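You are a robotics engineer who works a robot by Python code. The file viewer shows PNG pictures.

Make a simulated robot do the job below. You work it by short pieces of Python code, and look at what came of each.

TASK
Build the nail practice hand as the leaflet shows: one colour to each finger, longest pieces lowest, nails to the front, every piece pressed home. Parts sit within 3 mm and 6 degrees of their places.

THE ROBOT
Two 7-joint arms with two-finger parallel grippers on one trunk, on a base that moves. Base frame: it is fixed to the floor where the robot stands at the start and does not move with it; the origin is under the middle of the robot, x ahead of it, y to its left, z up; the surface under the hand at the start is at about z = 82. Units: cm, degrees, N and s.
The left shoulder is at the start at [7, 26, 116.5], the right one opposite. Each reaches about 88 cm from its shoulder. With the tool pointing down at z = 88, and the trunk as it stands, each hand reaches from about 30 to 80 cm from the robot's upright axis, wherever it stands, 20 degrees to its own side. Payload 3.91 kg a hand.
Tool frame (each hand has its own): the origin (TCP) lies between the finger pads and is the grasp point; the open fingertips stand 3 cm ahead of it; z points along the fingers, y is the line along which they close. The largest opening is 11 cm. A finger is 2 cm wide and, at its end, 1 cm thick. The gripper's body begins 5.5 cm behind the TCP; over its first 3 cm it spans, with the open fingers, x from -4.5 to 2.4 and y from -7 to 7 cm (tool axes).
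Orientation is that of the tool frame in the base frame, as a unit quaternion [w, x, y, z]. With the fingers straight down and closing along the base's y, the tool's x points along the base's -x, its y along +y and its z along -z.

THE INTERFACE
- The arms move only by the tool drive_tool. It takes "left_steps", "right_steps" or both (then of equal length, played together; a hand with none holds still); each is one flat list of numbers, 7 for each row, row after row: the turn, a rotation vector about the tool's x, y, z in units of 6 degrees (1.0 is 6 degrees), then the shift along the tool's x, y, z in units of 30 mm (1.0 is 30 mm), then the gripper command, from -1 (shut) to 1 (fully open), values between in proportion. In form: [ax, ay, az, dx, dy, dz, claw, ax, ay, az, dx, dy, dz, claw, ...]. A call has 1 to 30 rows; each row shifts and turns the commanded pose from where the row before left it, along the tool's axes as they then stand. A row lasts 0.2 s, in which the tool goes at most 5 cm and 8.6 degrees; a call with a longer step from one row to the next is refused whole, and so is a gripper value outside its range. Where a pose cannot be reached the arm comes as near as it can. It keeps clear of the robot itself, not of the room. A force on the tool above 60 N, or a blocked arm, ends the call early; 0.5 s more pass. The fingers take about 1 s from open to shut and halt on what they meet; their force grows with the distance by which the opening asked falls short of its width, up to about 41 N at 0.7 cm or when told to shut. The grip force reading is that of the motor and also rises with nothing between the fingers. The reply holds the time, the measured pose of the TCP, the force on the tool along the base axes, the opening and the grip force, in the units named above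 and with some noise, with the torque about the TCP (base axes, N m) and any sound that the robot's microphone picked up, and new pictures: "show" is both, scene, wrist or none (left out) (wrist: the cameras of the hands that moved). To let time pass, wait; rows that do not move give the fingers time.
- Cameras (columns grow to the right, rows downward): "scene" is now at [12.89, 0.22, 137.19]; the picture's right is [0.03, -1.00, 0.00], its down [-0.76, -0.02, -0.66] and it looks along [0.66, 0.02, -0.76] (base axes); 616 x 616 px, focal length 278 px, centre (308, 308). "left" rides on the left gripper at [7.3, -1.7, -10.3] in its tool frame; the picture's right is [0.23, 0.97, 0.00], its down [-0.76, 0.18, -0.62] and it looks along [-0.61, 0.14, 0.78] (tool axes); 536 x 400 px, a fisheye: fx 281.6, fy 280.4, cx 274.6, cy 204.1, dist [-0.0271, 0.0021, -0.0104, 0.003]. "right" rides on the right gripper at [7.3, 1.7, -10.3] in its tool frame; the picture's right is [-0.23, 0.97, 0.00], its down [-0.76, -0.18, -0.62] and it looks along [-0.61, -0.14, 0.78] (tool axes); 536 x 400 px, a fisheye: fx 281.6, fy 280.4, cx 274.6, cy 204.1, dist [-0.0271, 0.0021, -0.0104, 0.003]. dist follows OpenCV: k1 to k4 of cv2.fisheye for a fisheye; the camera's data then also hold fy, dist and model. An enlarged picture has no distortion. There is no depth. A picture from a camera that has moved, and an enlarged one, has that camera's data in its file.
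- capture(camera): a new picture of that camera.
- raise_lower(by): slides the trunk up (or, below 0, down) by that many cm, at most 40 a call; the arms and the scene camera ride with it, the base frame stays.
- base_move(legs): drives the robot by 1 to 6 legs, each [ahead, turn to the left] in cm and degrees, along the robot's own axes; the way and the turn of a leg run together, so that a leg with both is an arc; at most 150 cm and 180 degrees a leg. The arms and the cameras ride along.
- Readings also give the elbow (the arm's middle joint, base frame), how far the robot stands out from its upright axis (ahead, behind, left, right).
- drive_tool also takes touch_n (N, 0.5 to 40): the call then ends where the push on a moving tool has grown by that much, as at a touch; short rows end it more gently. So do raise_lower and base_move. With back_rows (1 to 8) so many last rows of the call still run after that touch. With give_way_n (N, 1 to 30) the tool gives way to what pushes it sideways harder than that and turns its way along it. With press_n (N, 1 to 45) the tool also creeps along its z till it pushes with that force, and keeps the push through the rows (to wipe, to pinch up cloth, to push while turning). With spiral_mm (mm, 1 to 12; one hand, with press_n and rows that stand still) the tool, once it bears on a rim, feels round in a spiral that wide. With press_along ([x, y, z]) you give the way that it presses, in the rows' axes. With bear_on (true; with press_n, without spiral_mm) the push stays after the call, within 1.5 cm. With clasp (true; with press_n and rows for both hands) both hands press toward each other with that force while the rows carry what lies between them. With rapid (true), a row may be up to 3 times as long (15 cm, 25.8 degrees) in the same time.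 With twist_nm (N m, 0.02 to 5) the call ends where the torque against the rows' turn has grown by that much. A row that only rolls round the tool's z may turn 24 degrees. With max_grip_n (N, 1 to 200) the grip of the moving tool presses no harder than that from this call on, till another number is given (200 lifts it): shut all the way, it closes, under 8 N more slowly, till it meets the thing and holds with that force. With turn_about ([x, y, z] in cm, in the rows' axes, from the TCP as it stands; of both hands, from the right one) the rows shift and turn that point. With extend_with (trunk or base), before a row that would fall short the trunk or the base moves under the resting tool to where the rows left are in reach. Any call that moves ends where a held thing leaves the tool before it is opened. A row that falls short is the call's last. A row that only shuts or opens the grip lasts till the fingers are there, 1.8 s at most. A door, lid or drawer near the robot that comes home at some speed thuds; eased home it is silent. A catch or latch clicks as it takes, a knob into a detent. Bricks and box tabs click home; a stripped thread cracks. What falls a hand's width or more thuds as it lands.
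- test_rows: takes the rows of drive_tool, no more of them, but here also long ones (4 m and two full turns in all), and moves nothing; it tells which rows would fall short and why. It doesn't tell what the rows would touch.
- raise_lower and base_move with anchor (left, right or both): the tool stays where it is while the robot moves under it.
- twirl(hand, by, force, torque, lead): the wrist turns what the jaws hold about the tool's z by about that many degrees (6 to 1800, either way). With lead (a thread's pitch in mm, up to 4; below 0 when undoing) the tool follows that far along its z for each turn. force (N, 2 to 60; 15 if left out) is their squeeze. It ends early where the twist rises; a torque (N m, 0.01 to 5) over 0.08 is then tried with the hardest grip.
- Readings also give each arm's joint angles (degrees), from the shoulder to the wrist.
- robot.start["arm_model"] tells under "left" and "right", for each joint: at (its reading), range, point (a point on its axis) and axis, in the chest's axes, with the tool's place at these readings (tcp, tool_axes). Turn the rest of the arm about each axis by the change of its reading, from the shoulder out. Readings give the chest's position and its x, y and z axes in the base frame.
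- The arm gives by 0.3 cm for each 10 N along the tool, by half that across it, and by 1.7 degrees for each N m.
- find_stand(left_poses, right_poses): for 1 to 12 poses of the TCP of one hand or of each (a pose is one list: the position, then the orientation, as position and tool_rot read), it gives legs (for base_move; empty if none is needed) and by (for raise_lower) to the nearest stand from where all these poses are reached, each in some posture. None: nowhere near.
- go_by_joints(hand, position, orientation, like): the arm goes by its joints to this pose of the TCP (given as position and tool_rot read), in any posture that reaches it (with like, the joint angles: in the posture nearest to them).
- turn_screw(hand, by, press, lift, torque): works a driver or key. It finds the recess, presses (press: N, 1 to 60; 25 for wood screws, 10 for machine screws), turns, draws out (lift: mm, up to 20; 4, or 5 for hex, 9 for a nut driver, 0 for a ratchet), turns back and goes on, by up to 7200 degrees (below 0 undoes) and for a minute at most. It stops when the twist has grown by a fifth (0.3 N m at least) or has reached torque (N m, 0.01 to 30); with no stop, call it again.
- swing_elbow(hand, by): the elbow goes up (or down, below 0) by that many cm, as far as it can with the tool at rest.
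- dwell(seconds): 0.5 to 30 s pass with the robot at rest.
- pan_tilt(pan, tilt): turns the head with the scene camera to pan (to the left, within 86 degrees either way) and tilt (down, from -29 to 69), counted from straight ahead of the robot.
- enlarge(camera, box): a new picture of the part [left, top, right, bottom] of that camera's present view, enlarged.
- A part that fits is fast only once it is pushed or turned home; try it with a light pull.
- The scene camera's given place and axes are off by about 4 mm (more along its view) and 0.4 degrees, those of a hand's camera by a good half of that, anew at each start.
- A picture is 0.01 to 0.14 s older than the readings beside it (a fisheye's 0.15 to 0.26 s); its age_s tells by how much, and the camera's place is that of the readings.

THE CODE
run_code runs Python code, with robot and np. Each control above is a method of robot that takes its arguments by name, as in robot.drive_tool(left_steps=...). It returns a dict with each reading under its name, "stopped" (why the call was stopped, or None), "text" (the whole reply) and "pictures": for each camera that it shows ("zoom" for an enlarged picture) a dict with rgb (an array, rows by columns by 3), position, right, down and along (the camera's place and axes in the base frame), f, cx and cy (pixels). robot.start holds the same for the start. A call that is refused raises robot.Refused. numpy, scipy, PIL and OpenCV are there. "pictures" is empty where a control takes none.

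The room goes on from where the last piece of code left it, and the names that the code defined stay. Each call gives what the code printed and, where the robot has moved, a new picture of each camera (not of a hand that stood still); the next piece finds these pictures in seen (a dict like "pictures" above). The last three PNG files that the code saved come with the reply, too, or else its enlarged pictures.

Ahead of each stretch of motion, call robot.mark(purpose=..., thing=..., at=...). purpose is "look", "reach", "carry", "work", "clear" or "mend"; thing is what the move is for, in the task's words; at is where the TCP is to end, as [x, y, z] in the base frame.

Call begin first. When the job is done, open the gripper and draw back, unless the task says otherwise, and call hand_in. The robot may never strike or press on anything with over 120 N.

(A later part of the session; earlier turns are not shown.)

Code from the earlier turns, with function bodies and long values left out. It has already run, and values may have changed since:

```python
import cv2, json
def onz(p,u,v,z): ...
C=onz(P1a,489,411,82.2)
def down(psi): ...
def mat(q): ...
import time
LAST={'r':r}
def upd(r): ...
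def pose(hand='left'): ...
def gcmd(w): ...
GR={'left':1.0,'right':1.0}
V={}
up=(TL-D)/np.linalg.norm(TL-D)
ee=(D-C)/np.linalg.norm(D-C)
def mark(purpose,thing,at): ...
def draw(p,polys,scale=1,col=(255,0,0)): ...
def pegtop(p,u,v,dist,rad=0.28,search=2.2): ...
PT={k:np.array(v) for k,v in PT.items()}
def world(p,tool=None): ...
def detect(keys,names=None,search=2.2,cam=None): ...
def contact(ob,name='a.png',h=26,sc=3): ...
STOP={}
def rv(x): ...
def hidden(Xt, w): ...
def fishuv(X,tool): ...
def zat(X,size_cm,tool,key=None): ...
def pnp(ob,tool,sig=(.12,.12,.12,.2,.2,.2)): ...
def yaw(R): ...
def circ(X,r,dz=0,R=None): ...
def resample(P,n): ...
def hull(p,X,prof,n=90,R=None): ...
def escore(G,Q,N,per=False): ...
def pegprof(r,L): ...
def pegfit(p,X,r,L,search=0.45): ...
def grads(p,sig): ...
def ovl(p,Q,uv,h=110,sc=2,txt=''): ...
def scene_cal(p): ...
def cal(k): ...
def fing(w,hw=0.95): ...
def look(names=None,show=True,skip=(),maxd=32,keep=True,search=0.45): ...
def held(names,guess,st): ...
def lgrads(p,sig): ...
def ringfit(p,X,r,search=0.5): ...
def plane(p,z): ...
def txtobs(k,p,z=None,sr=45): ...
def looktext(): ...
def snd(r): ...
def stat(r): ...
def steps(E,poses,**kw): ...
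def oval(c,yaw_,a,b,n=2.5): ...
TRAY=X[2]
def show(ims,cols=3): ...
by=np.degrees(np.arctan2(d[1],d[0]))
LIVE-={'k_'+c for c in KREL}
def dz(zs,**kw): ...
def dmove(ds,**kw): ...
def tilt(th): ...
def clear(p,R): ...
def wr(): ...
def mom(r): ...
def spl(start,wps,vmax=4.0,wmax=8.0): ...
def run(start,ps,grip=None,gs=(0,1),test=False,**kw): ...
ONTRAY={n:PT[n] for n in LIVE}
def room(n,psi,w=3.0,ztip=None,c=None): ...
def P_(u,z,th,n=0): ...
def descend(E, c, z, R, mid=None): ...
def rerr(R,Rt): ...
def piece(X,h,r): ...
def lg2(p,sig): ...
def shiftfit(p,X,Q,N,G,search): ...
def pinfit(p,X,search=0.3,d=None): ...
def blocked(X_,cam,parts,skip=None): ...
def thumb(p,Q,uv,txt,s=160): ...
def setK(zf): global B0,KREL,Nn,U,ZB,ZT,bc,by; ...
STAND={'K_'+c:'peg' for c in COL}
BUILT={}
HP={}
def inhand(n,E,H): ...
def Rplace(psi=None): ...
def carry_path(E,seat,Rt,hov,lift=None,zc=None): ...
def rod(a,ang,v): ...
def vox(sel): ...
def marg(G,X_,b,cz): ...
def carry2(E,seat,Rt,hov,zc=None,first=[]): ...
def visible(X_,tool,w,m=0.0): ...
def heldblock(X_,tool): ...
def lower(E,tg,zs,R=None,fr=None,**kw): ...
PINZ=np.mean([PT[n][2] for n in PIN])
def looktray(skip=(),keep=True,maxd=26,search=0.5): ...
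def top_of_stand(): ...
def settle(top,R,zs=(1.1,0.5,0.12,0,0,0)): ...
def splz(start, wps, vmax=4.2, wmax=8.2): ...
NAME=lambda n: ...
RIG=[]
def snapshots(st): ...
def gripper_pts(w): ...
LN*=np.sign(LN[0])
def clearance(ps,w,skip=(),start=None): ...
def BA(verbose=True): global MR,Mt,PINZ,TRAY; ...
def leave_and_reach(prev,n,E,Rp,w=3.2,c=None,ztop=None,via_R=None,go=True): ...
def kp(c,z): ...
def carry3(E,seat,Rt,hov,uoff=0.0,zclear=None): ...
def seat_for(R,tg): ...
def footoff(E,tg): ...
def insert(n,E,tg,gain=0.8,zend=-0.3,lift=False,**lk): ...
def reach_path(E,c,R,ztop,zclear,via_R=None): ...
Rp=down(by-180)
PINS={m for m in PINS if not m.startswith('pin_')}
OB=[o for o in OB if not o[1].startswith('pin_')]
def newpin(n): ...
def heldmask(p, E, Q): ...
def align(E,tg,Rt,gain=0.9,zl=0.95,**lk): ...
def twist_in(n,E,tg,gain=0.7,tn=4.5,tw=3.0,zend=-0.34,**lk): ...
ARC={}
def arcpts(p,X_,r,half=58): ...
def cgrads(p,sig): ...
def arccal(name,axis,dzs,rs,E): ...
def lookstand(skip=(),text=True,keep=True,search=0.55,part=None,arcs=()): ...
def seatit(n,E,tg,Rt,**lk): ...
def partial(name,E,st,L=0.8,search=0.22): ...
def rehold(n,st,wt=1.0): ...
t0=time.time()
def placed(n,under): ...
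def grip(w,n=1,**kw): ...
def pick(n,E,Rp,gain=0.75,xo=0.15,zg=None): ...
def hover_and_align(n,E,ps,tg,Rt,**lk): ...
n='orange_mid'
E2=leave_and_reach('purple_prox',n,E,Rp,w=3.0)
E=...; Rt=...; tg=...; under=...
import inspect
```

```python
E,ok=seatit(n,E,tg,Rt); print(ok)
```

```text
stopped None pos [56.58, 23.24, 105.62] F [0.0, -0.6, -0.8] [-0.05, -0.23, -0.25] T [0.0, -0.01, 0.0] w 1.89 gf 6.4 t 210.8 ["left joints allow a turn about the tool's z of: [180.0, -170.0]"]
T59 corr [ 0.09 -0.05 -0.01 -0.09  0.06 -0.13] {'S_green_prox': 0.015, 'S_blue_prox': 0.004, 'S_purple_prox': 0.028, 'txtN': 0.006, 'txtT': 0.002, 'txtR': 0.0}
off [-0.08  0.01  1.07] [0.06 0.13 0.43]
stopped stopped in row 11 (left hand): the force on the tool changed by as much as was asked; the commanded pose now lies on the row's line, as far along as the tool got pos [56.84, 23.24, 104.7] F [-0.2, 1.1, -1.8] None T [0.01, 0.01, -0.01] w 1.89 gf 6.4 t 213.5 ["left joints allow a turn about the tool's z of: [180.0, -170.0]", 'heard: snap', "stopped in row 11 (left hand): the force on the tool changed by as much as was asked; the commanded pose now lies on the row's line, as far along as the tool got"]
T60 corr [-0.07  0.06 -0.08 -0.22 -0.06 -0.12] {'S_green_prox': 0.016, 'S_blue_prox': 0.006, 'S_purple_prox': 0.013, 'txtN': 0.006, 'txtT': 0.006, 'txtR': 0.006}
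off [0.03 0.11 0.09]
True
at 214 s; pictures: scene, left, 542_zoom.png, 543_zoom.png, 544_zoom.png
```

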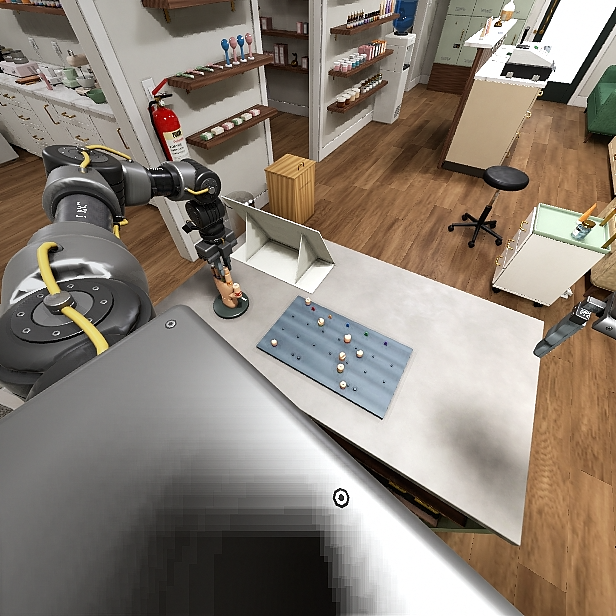

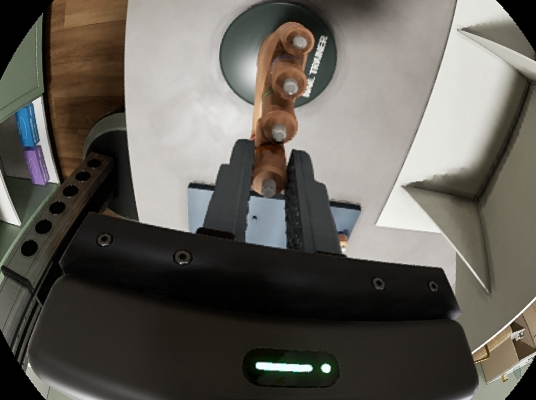

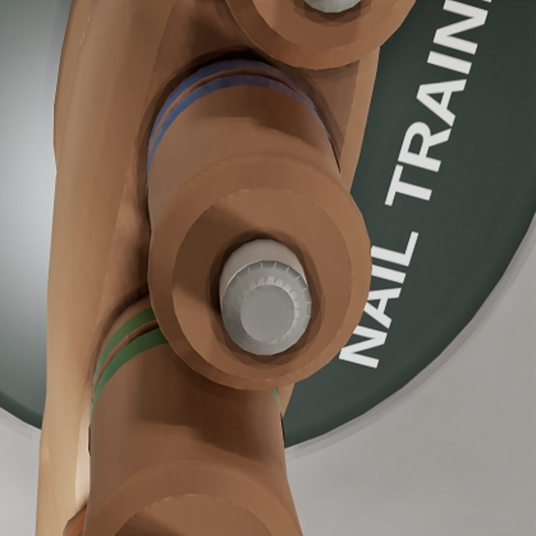

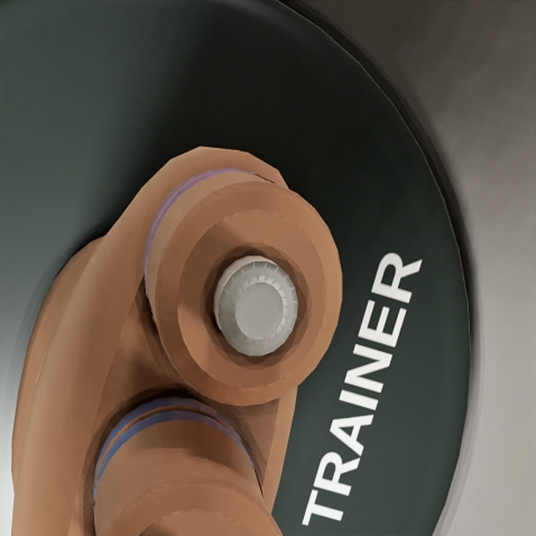

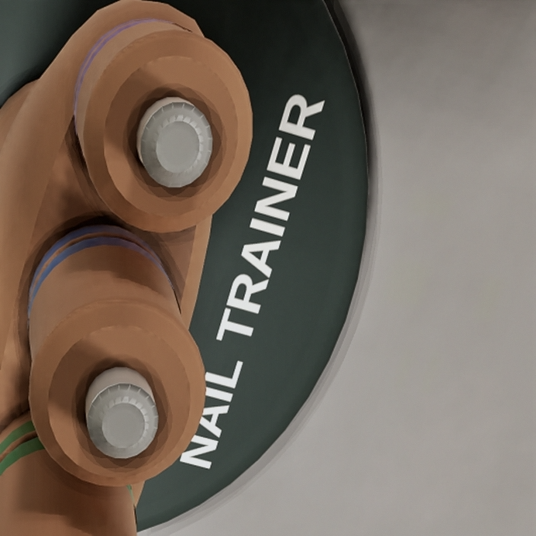

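```python
placed(n,under); prev=n
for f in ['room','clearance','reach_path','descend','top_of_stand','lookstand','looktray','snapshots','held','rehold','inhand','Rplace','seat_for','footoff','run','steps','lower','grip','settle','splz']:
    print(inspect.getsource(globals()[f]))
print(ONTRAY); print(STAND); print(LIVE); print(BUILT)
for ps_ in range(-60,61,10): print(ps_,[room('green_mid',by-180+ps_,w) for w in(2.6,3.0)])
```

```text
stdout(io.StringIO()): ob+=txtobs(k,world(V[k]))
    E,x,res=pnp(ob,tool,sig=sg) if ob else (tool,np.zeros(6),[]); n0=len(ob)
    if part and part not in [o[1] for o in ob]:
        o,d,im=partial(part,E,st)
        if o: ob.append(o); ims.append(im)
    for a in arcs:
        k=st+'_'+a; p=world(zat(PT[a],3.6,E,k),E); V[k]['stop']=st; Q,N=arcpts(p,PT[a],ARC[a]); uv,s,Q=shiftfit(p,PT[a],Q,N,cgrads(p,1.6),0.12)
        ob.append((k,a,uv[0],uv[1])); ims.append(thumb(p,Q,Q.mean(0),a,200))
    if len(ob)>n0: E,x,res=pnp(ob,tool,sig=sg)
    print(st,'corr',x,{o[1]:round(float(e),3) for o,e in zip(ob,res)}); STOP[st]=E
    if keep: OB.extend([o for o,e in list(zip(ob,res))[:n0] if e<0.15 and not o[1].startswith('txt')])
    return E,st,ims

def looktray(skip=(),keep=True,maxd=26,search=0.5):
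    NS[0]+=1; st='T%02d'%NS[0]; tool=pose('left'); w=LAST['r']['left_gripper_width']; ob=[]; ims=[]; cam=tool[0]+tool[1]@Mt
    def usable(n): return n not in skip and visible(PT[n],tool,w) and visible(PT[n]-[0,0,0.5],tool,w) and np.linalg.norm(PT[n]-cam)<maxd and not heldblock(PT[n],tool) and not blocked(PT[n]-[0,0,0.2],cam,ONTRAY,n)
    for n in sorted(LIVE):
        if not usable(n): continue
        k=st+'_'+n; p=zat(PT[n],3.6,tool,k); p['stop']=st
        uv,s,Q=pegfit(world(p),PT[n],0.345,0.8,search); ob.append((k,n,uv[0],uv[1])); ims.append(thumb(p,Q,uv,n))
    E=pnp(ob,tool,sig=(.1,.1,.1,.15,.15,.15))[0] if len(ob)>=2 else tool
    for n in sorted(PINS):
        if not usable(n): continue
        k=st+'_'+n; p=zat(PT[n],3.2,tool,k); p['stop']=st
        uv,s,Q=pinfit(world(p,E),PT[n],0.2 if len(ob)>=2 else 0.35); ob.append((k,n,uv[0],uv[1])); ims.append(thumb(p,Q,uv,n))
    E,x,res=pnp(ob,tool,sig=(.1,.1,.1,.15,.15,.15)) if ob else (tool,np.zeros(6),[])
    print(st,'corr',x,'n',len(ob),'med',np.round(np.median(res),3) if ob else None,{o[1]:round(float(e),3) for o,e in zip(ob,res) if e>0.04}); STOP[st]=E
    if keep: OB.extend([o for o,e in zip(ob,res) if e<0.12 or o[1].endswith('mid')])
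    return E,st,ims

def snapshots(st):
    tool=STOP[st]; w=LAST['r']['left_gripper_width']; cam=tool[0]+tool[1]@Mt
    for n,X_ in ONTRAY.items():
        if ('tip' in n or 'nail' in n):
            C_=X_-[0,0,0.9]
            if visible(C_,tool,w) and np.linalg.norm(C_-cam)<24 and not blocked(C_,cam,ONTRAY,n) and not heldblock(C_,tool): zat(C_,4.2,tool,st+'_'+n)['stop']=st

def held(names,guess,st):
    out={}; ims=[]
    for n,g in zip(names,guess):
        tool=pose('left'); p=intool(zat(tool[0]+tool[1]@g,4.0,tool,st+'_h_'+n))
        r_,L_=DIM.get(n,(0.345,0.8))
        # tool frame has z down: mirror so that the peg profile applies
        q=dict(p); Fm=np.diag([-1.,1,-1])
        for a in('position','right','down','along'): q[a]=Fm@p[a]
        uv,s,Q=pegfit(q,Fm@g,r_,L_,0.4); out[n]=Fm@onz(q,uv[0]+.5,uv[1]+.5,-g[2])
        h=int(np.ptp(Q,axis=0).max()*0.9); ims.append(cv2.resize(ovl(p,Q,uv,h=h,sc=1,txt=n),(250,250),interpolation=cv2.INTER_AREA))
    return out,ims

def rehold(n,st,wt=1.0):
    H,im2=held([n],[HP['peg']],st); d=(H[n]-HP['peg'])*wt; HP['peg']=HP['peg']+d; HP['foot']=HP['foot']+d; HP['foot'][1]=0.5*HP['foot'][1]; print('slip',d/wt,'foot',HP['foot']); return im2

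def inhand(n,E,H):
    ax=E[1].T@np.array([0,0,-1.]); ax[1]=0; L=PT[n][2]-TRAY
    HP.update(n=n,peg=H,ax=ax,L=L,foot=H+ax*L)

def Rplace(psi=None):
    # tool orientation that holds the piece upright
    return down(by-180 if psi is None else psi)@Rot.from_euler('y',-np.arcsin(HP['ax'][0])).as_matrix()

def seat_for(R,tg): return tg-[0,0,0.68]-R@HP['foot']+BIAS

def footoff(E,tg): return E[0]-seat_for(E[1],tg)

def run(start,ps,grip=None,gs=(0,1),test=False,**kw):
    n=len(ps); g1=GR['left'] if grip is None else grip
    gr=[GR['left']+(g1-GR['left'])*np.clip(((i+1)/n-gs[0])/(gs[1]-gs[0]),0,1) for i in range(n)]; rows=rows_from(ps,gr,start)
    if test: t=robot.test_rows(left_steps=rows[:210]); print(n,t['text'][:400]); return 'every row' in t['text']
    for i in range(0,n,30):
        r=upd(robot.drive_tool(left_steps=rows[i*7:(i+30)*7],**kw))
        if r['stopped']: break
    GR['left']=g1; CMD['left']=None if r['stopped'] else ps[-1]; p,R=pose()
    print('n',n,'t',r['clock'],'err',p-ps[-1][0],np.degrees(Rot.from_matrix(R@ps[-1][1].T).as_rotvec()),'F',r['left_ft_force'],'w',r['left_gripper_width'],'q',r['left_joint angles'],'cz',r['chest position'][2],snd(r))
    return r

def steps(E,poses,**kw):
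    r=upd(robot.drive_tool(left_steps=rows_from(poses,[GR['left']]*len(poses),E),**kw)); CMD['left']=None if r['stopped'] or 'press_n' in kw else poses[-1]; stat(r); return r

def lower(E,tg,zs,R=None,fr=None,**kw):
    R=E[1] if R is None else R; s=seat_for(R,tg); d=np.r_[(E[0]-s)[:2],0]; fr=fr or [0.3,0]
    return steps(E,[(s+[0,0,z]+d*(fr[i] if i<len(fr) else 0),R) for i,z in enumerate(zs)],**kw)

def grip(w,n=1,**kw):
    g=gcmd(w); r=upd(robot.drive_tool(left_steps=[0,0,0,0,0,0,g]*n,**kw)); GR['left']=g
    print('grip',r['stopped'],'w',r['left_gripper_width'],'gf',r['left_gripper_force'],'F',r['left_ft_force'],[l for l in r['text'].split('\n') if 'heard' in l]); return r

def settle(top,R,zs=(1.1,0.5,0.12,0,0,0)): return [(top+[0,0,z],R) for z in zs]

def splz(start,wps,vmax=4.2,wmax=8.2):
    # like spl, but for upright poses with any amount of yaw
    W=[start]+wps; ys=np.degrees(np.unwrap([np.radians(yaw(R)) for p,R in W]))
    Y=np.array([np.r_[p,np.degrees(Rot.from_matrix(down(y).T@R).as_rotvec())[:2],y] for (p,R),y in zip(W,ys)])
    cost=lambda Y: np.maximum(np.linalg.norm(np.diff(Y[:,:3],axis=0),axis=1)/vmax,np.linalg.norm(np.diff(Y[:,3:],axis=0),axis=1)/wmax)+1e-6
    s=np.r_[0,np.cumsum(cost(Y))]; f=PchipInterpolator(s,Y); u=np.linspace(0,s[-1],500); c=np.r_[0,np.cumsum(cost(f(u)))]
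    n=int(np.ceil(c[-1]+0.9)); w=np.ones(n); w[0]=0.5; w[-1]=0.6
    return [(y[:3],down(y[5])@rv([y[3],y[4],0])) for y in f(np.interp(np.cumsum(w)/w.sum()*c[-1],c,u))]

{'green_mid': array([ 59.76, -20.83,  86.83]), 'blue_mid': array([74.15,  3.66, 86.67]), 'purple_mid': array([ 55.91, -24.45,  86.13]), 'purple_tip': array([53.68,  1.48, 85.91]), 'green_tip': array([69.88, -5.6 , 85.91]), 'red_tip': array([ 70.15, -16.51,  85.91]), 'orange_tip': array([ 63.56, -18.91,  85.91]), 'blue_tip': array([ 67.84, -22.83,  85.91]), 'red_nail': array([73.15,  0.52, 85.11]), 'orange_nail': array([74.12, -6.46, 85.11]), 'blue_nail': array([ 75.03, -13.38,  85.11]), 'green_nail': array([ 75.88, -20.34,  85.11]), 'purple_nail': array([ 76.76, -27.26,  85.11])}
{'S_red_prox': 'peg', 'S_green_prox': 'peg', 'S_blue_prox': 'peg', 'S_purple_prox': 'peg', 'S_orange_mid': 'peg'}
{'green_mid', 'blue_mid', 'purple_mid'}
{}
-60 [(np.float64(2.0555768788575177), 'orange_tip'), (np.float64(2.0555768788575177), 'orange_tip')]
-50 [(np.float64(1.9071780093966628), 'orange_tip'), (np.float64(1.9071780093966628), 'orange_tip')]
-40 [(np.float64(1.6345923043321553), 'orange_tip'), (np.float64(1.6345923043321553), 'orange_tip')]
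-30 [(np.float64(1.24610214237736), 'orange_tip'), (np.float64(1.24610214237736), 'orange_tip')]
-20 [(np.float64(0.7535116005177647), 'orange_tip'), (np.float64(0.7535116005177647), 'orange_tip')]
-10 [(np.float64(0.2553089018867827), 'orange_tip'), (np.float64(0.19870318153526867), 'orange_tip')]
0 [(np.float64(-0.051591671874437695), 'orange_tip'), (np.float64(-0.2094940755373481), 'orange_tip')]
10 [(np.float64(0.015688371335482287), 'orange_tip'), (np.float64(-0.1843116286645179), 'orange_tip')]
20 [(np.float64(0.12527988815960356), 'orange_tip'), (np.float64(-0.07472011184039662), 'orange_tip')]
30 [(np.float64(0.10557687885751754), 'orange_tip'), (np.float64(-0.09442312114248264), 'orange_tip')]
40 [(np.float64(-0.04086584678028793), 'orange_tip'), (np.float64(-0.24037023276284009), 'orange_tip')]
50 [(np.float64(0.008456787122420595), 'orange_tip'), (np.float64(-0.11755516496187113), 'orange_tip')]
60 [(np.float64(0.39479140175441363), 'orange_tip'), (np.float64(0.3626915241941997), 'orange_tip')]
at 214 s; pictures: none, as the robot has not moved
```

```python
n='green_mid'; under='S_green_prox'; Rp=down(by-180-18)
print(room(n,by-180-18,2.9))
E2=leave_and_reach(prev,n,E,Rp,w=2.9)
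```

```text
(np.float64(0.6437677070089431), 'orange_tip')
clear (0.46, 'S_orange_mid', 0) (0.76, 'green_mid', 13)
19 every row is in reach
grip None w 2.87 gf 0.1 F [0.1, -0.2, 0.6] []
n 19 t 218.9 err [-0.13 -0.13  0.03] [ 0.41  0.03 -0.29] F [-0.1, 0.8, 1.0] w 2.87 q [65.9, 31.1, -104.8, 91.7, -63.1, -21.4, 46.2] cz 142.46 ["left joints allow a turn about the tool's z of: [230.0, -130.0]"]
T61 corr [ 0.05 -0.03 -0.2  -0.05  0.04 -0.02] n 5 med 0.004 {}
part in tool [0.   0.04 3.54] [ 0.36  0.07 -0.31]
at 219 s; pictures: scene, left, v051.png
```

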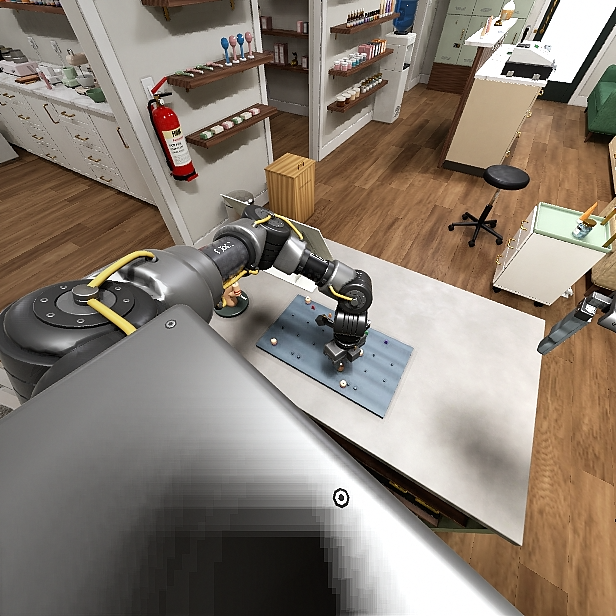

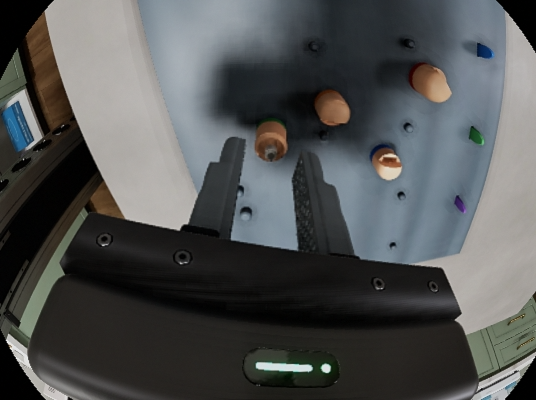

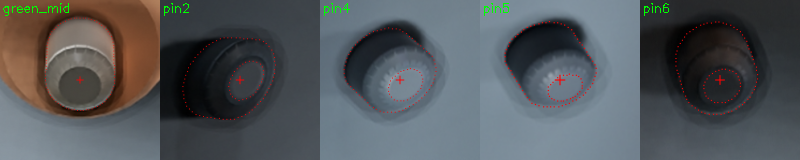

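```python
E,ims=pick(n,E2,Rp); show(ims,12); print(HP)
print([k for k in V if k.startswith('T61') or k.startswith('T62')])
```

```text
clear (0.55, 'orange_tip', 3)
n 5 t 220.2 err [-0.08  0.07  0.17] [-0.13 -0.39  0.13] F [-0.3, -0.2, 0.3] w 2.87 q [62.1, 29.8, -105.5, 85.5, -57.9, -21.8, 41.1] cz 142.46 ["left joints allow a turn about the tool's z of: [230.0, -140.0]"]
grip None w 1.9 gf 10.4 F [-0.7, 0.4, 0.6] []
T62 corr [ 0.02 -0.02  0.03  0.01 -0.01 -0.02] n 3 med 0.002 {}
was [-0.19 -0.05  0.11] held [-0.14 -0.    0.11] [-0.12 -0.41  0.1 ]
{'n': 'green_mid', 'peg': array([-0.14, -0.  ,  0.11]), 'ax': array([0., 0., 1.]), 'L': np.float64(3.5251013981898893), 'foot': array([-0.14, -0.  ,  3.63]), 'r': 0.98}
['T61_green_mid', 'T61_pin2', 'T61_pin4', 'T61_pin5', 'T61_pin6', 'T61_red_tip', 'T61_orange_tip', 'T61_blue_tip', 'T61_blue_nail', 'T62_pin2', 'T62_pin4', 'T62_pin5', 'T62_red_tip', 'T62_orange_tip', 'T62_blue_tip', 'T62_green_nail', 'T62_h_green_mid']
at 222 s; pictures: scene, left, v052.png
```

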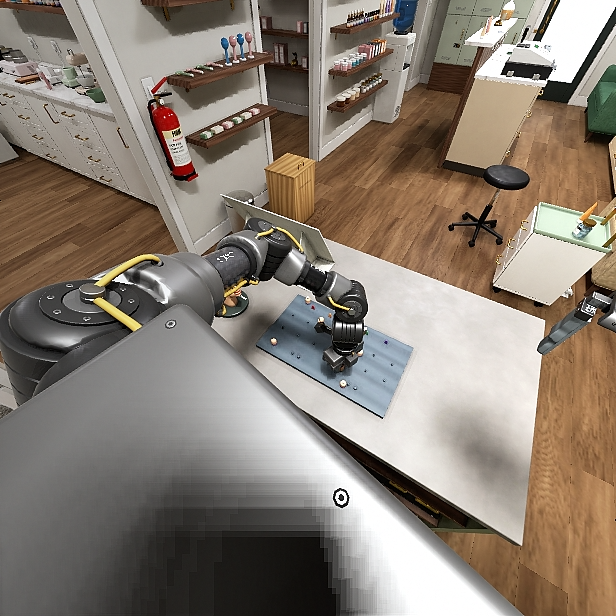

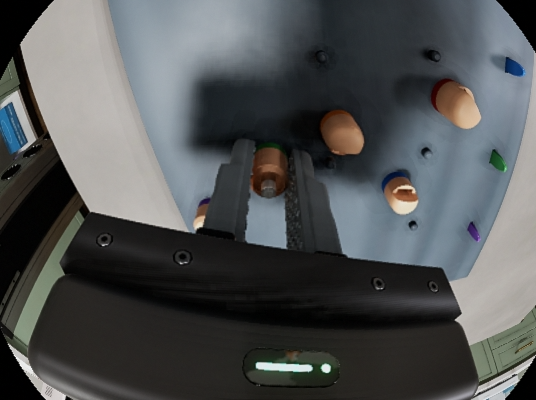

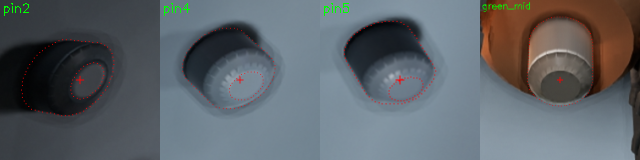

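```python
def to_model(n,E,under,**lk):
    Rt=Rplace(); tg=PT[under]; ps=carry3(E,seat_for(Rt,tg),Rt,1.7,0.3,top_of_stand())
    cl=clearance(ps,LAST['r']['left_gripper_width'],start=E); print('clear',cl, clearance(ps[3:],LAST['r']['left_gripper_width']))
    if not run(E,ps,test=True) or cl[0]<0.15: return None,tg,Rt
    return hover_and_align(n,E,ps,tg,Rt,part=under,**lk),tg,Rt
E2,tg,Rt=to_model(n,E,under)
```

```text
clear (0.57, 'S_orange_mid', 19) (0.57, 'S_orange_mid', 15)
22 every row is in reach
n 22 t 226.3 err [0.07 0.01 0.01] [0.01 0.16 0.07] F [0.7, -0.2, 0.9] w 1.9 q [79.9, 76.2, -97.8, 65.6, -73.1, 4.9, -3.4] cz 143.05 ["left joints allow a turn about the tool's z of: [180.0, -180.0]"]
T63 corr [ 0.05  0.04 -0.02 -0.    0.15 -0.04] {'S_blue_prox': 0.0, 'S_purple_prox': 0.013, 'txtN': 0.003, 'txtT': 0.003, 'txtR': 0.004}
slip [ 0. -0.  0.] foot [-0.14 -0.    3.63]
off [0.08 0.36 1.69] [0.01 0.31 0.04]
at 226 s; pictures: scene, left, v053.png
```

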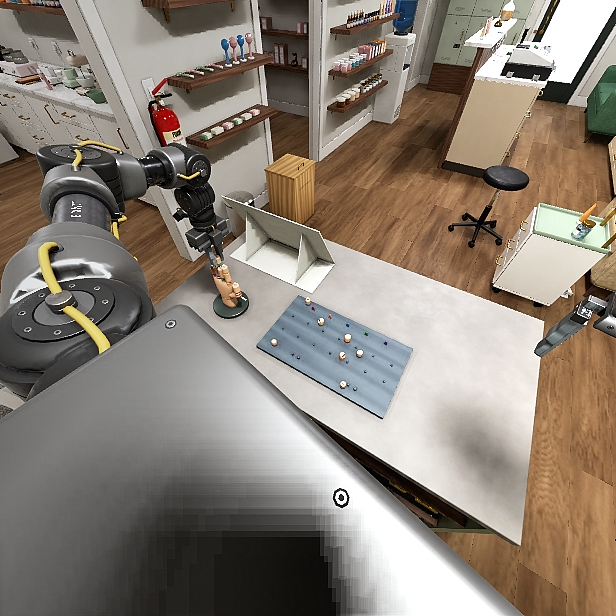

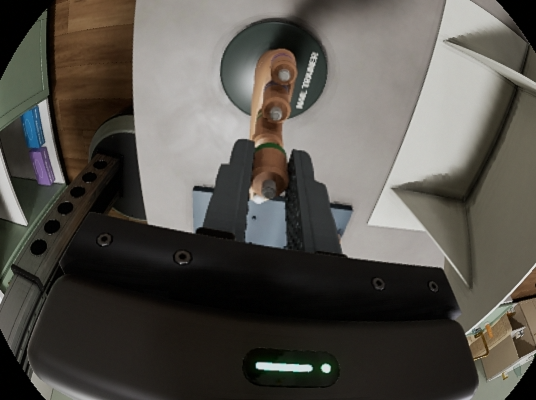

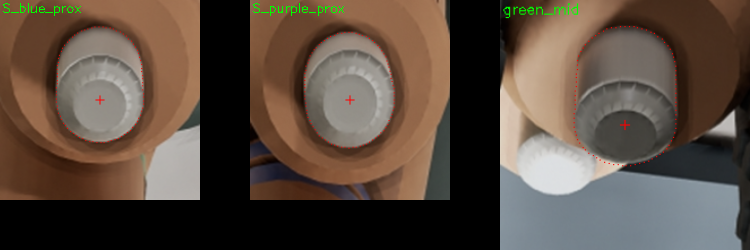

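```python
E,ok=seatit(n,E2,tg,Rt); print(ok)
```

```text
stopped None pos [56.55, 25.39, 106.62] F [-0.2, -0.3, 0.7] [-0.16, 0.49, 0.09] T [-0.04, -0.01, -0.01] w 1.9 gf 10.5 t 227.4 ["left joints allow a turn about the tool's z of: [170.0, -180.0]"]
T64 corr [ 0.04  0.   -0.01 -0.08  0.09 -0.04] {'S_blue_prox': 0.002, 'S_purple_prox': 0.01, 'txtN': 0.003, 'txtT': 0.003, 'txtR': 0.003}
off [-0.04 -0.1   1.08] [0.02 0.34 0.03]
stopped stopped in row 12 (left hand): the force on the tool changed by as much as was asked; the commanded pose now lies on the row's line, as far along as the tool got pos [56.56, 25.6, 105.57] F [1.5, 0.2, 0.5] None T [0.04, -0.16, 0.01] w 1.9 gf 10.5 t 230.3 ["left joints allow a turn about the tool's z of: [170.0, -180.0]", 'heard: snap', "stopped in row 12 (left hand): the force on the tool changed by as much as was asked; the commanded pose now lies on the row's line, as far along as the tool got"]
T65 corr [ 0.07 -0.06 -0.   -0.14  0.05 -0.03] {'S_blue_prox': 0.002, 'S_purple_prox': 0.007, 'txtN': 0.002, 'txtT': 0.003, 'txtR': 0.006}
off [0.01 0.05 0.04]
True
at 230 s; pictures: scene, left, 583_zoom.png, 584_zoom.png, 585_zoom.png
```

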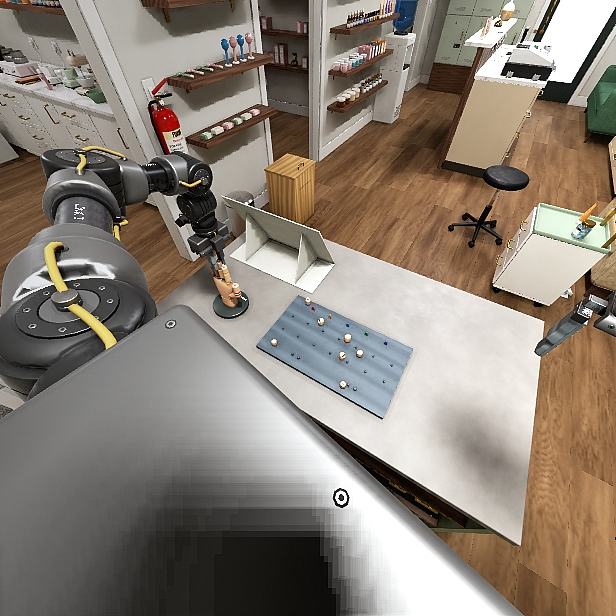

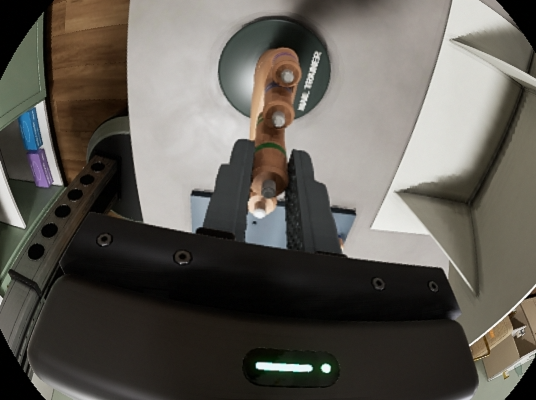

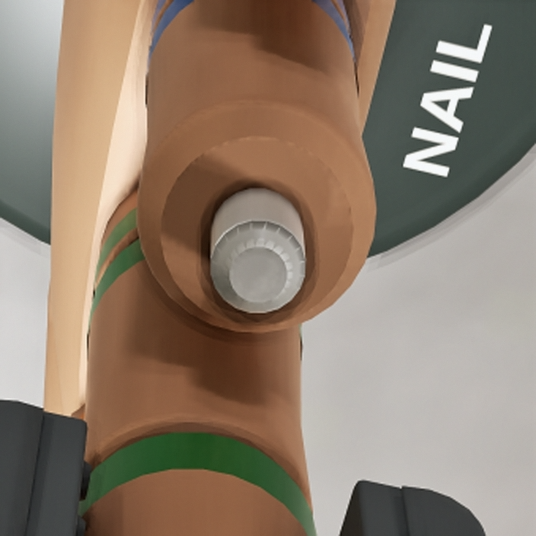

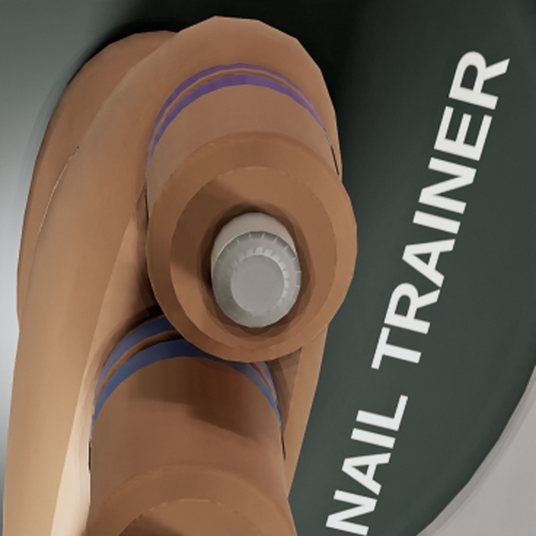

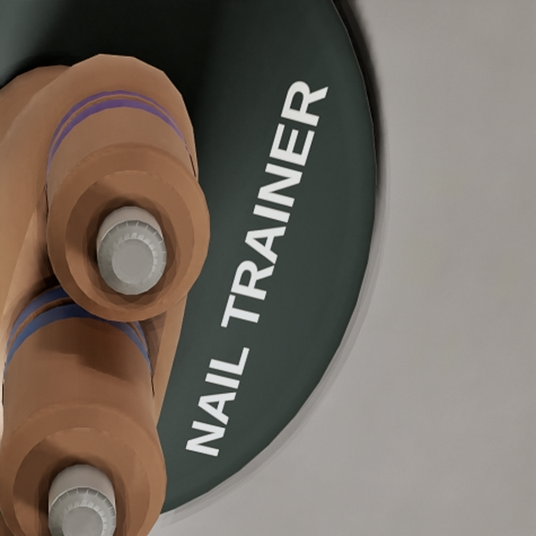

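```python
placed(n,under); prev=n; n='blue_mid'; under='S_blue_prox'
for d_ in (-30,-15,0,15,30,45):
    Rp=down(by-180+d_); c=PT[n]+Rp[:,0]*0.15
    ps=reach_path(E,c,Rp,PT[n][2]+0.12,top_of_stand()); ps2=descend(ps[-1],c,TRAY+3.42,Rp)
    sv=dict(ONTRAY); st_=dict(STAND); ONTRAY.clear(); STAND.clear(); cl=clearance(ps+ps2,3.0,start=E); ONTRAY.update(sv); STAND.update(st_)
    print(d_,room(n,by-180+d_,3.0),cl,clearance(ps2,3.0,skip=(n,)))
print(C,ee,up,LN)
```

```text
-30 (np.float64(1.4474554727256645), 'red_nail') (2.52, 'leaflet', 16) (1.99, 'red_nail', 1)
-15 (np.float64(1.4695217470771031), 'red_nail') (2.27, 'leaflet', 16) (2.02, 'red_nail', 1)
0 (np.float64(1.2687755175053925), 'red_nail') (2.58, 'leaflet', 16) (1.58, 'red_nail', 1)
15 (np.float64(0.8588973078070169), 'red_nail') (2.35, 'leaflet', 16) (1.19, 'red_nail', 3)
30 (np.float64(0.26952537591415515), 'red_nail') (2.65, 'leaflet', 16) (0.52, 'red_nail', 1)
45 (np.float64(-0.11275937293045812), 'red_nail') (2.42, 'leaflet', 16) (0.1, 'red_nail', 1)
[99.43  8.72 82.2 ] [-0.15  0.99  0.  ] [-0.5  -0.08  0.86] [0.85 0.13 0.51]
at 230 s; pictures: none, as the robot has not moved
```

```python
Rp=down(by-180); E2=leave_and_reach(prev,n,E,Rp,w=3.0)
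```

```text
clear (0.29, 'S_green_mid^', 1) (0.74, 'blue_mid', 10)
16 every row is in reach
grip None w 3.0 gf 0.0 F [1.0, -0.1, -0.1] []
n 16 t 234.6 err [-0.    0.13  0.02] [ 0.08  0.08 -0.17] F [-1.1, -0.3, 0.3] w 3.0 q [67.1, 29.7, -109.1, 26.5, -57.3, 16.5, 11.2] cz 142.34 ["left joints allow a turn about the tool's z of: [210.0, -170.0]"]
T66 corr [ 0.01 -0.05 -0.04 -0.03  0.01  0.06] n 2 med 0.009 {}
part in tool [-0.24 -0.01  3.68] [ 0.05  0.09 -0.11]
at 235 s; pictures: scene, left, v054.png
```

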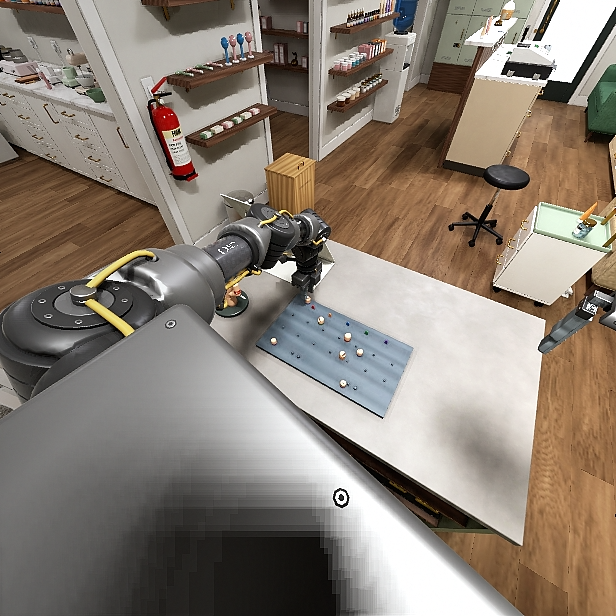

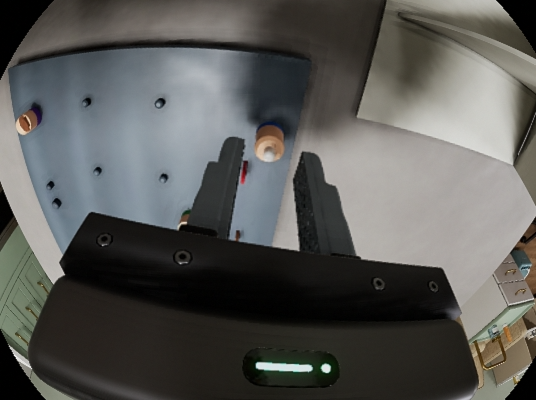

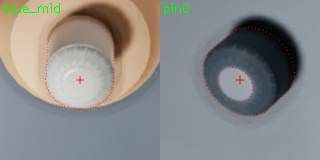

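```python
E,ims=pick(n,E2,Rp); show(ims,12); print(HP)
```

```text
clear (1.6, 'red_nail', 2)
n 5 t 236.1 err [ 0.07 -0.06 -0.08] [0.   0.   0.32] F [-0.6, -0.1, -0.4] w 3.0 q [63.0, 22.3, -132.1, 15.8, -42.1, 35.8, 26.4] cz 142.32 ["left joints allow a turn about the tool's z of: [210.0, -150.0]"]
grip None w 1.75 gf 11.0 F [0.4, 0.2, -0.2] []
T67 corr [-0.09  0.04  0.02  0.    0.02 -0.01] n 1 med 0.004 {}
was [-0.15 -0.04  0.12] held [-0.12 -0.    0.12] [-0.07 -0.07  0.38]
{'n': 'blue_mid', 'peg': array([-0.12, -0.  ,  0.12]), 'ax': array([0., 0., 1.]), 'L': np.float64(3.32460050015068), 'foot': array([-0.12, -0.  ,  3.45]), 'r': 0.905}
at 238 s; pictures: scene, left, v055.png
```

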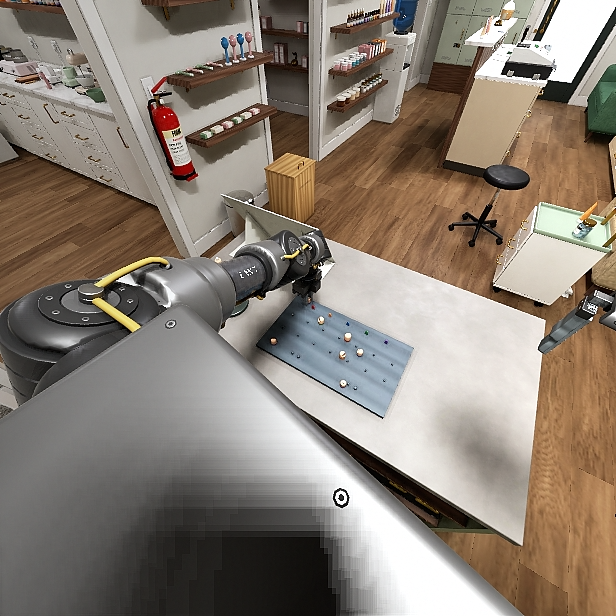

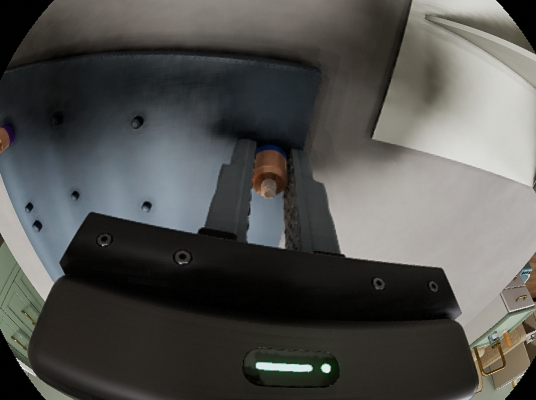

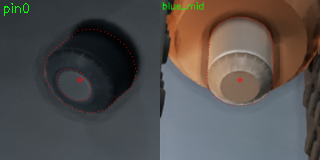

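```python
E2,tg,Rt=to_model(n,E,under)
```

```text
clear (0.7, 'S_green_mid', 13) (0.7, 'S_green_mid', 9)
19 every row is in reach
n 19 t 241.7 err [-0.04 -0.12 -0.08] [ 0.17 -0.24 -0.25] F [-0.8, 0.1, -1.3] w 1.75 q [84.3, 74.9, -108.3, 60.2, -68.2, 10.2, -6.4] cz 143.04 ["left joints allow a turn about the tool's z of: [170.0, -180.0]"]
T68 corr [ 0.07  0.09 -0.   -0.02  0.05 -0.01] {'S_purple_prox': 0.009, 'txtN': 0.008, 'txtT': 0.002, 'txtR': 0.008}
slip [ 0.01 -0.    0.  ] foot [-0.11 -0.    3.45]
off [0.02 0.29 1.62] [ 0.14 -0.19 -0.26]
at 242 s; pictures: scene, left, v056.png
```

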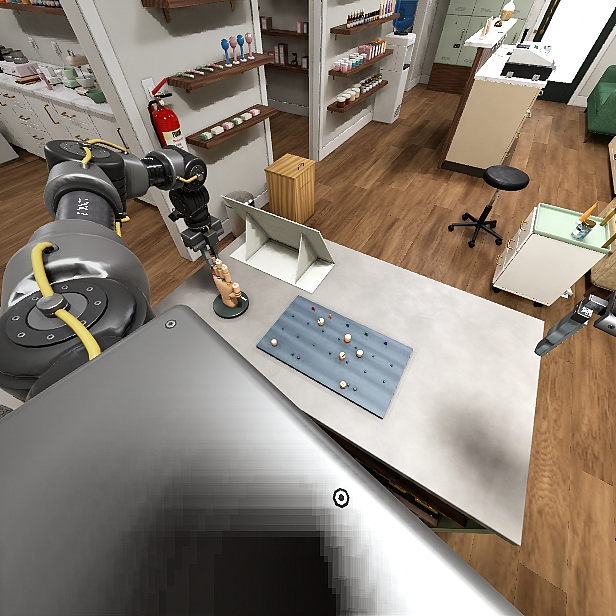

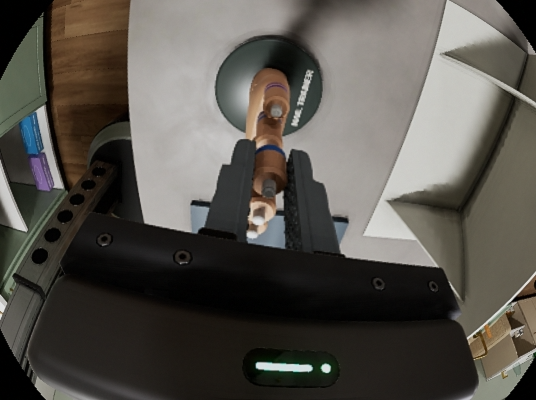

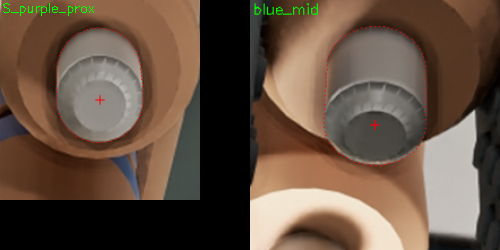

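```python
E,ok=seatit(n,E2,tg,Rt); print(ok); print(ARC)
```

```text
stopped None pos [56.33, 27.81, 105.86] F [1.2, -0.3, 0.1] [0.11, 0.1, 0.32] T [0.01, -0.02, -0.01] w 1.75 gf 10.4 t 242.9 ["left joints allow a turn about the tool's z of: [170.0, -180.0]"]
T69 corr [ 0.08  0.01 -0.02 -0.03 -0.   -0.06] {'S_purple_prox': 0.013, 'S_green_mid': 0.007, 'txtN': 0.004, 'txtT': 0.002, 'txtR': 0.003}
off [-0.07  0.05  1.18] [-0.11 -0.    0.1 ]
stopped stopped in row 10 (left hand): the force on the tool changed by as much as was asked; the commanded pose now lies on the row's line, as far along as the tool got pos [56.51, 27.86, 104.54] F [0.4, 0.3, 1.5] None T [0.02, 0.03, -0.01] w 1.75 gf 10.4 t 245.4 ["left joints allow a turn about the tool's z of: [180.0, -190.0]", 'heard: snap', "stopped in row 10 (left hand): the force on the tool changed by as much as was asked; the commanded pose now lies on the row's line, as far along as the tool got"]
T70 corr [ 0.01 -0.08  0.05 -0.09 -0.14  0.02] {'S_purple_prox': 0.007, 'txtN': 0.007, 'txtT': 0.003, 'txtR': 0.002}
off [ 0.04  0.02 -0.07]
True
{'A_purple': 0.875}
at 245 s; pictures: scene, left, 608_zoom.png, 610_zoom.png, 611_zoom.png
```

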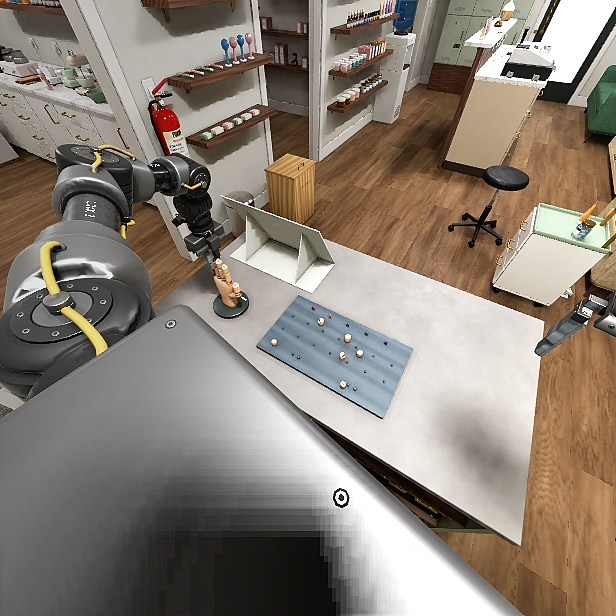

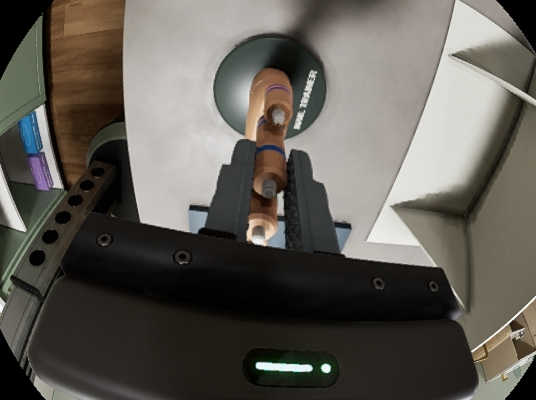

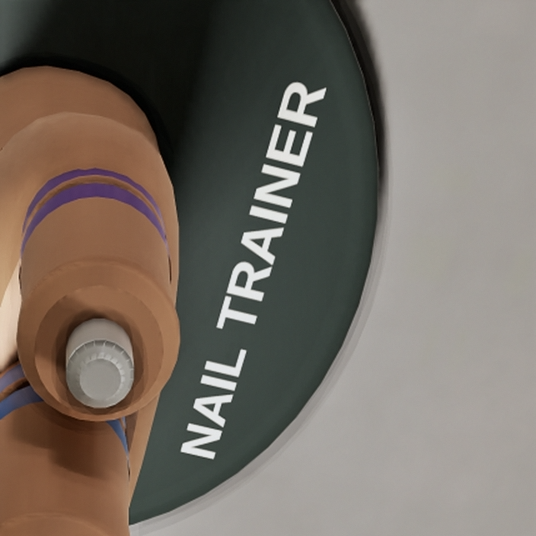

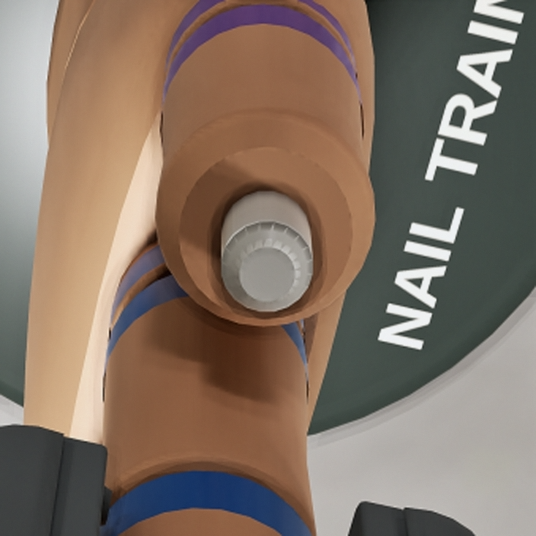

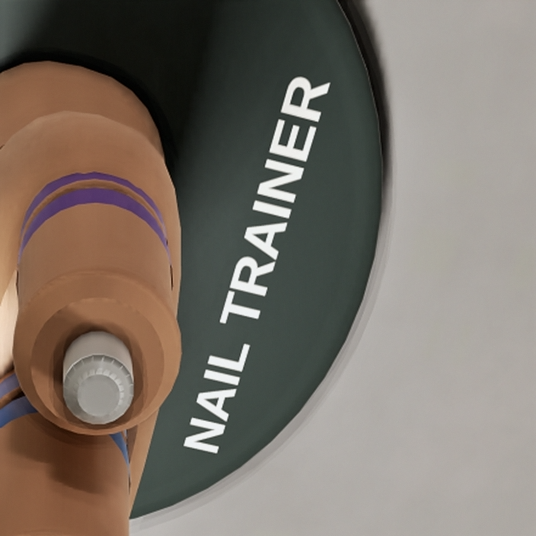

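```python
print(PT['A_purple'],PT['S_purple_prox'],PT['K_purple'])
zf=PT['K_purple'][2]-0.70
im=arccal('A_purple2',np.r_[PT['S_purple_prox'][:2],zf],np.arange(0.35,0.9,0.01),np.arange(0.80,0.92,0.01),E)
p=world(zat(PT['A_purple'],3.6,E),E); Q,N=arcpts(p,PT['A_purple'],ARC['A_purple']); uv,s,Q=shiftfit(p,PT['A_purple'],Q,N,cgrads(p,1.6),0.1); print(onz(p,uv[0]+.5,uv[1]+.5,PT['A_purple'][2])-PT['A_purple'])
show([im,thumb(p,Q,Q.mean(0),'A1',250)],2)
```

```text
[56.36 29.86 96.22] [ 56.37  29.87 100.38] [56.37 29.87 97.18]
arc A_purple2 0.7 0.88 0.58 [-0. -0.  0.]
[ 0.04 -0.08  0.  ]
at 245 s; pictures: v057.png
```

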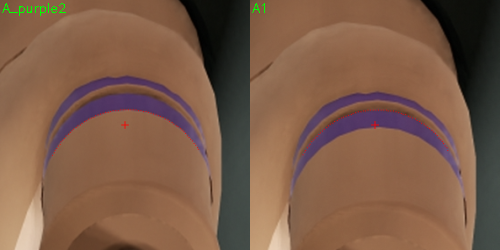

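```python
placed(n,under); prev=n; n='purple_mid'; under='S_purple_prox'
Rp=down(by-180); print(room(n,by-180,3.0)); E2=leave_and_reach(prev,n,E,Rp,w=3.0)
```

```text
(np.float64(5.071817799928654), 'orange_tip')
clear (0.5, 'S_blue_mid', 0) (0.81, 'purple_mid', 16)
22 every row is in reach
grip None w 3.04 gf 0.1 F [0.5, -0.5, 0.3] []
n 22 t 250.5 err [ 0.18 -0.2  -0.05] [-0.16 -0.   -0.09] F [-0.7, 0.1, -0.2] w 3.04 q [64.6, 27.6, -106.8, 96.7, -63.4, -25.4, 72.7] cz 142.42 ["left joints allow a turn about the tool's z of: [260.0, -100.0]"]
T71 corr [0.03 0.05 0.03 0.03 0.04 0.1 ] n 5 med 0.006 {}
part in tool [ 0.02 -0.2   3.68] [-0.13  0.03  0.01]
at 251 s; pictures: scene, left, v058.png
```

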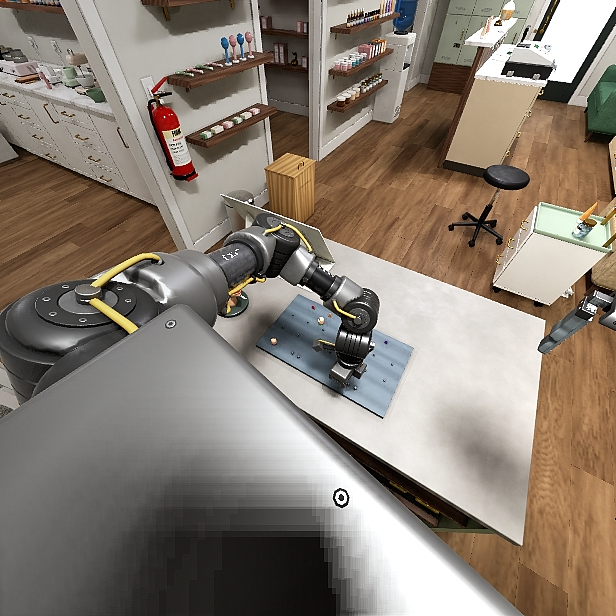

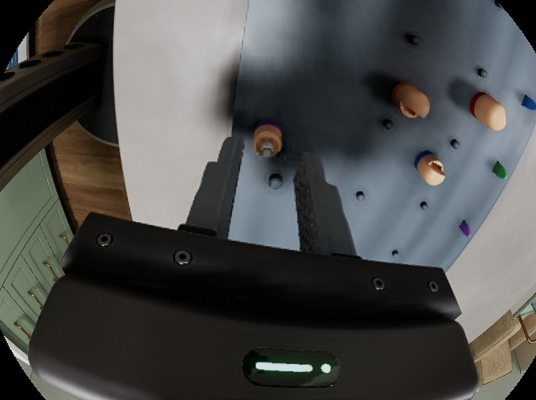

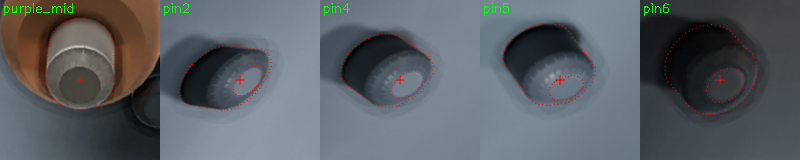

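```python
BA(); E2=STOP['T71']; print(PT[n],PINZ,TRAY,{k:PT[k] for k in PT if k.startswith('pin')},PINS)
p=world(zat(PT[n]-[0,0.5,2],7,E2,'T71_area'),E2); V['T71_area']['stop']='T71'
show([p['rgb']],1)
```

```text
Mt [  7.57  -1.57 -10.53] sd [0.03 0.02 0.06] rot [-0.11 -0.06 -0.28] {'hw': 0.969, 'dy': 0.114, 'tip': 3.016} TRAY 83.34 pin z 83.87 Kyaw -0.03
cost 59.0 n 239 rms 0.0089 [('l5', 'purple_prox', 0.043), ('l2', 'pin0', 0.039), ('s1', 'blue_mid', 0.039), ('l2', 'pin3', 0.038), ('l2', 'wrist_big', 0.036), ('l2', 'wrist_small', 0.033)]
[ 55.99 -24.47  86.16] 83.8701032926371 83.34317630631232 {'pin0': array([66.38,  4.31, 83.87]), 'pin1': array([68.02, -7.99, 83.87]), 'pin2': array([ 68.84, -14.14,  83.87]), 'pin3': array([61.77, -8.83, 83.87]), 'pin4': array([ 69.66, -20.28,  83.87]), 'pin5': array([ 70.48, -26.43,  83.87]), 'pin6': array([ 63.42, -21.12,  83.87]), 'pin7': array([ 64.24, -27.27,  83.87]), 'pin8': array([ 65.06, -33.42,  83.87]), 'pin9': array([ 57.27, -25.56,  83.87]), 'pin_red_prox': array([ 57.12, -17.09,  83.87]), 'pin_wrist_small': array([63.4 , -2.13, 83.87]), 'pin_orange_prox': array([60.15,  3.42, 83.87]), 'pin_green_prox': array([ 71.29, -32.59,  83.82])} {'pin8', 'pin0', 'pin5', 'pin2', 'pin1', 'pin6', 'pin9', 'pin7', 'pin3', 'pin4'}
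at 251 s; pictures: v059.png
```

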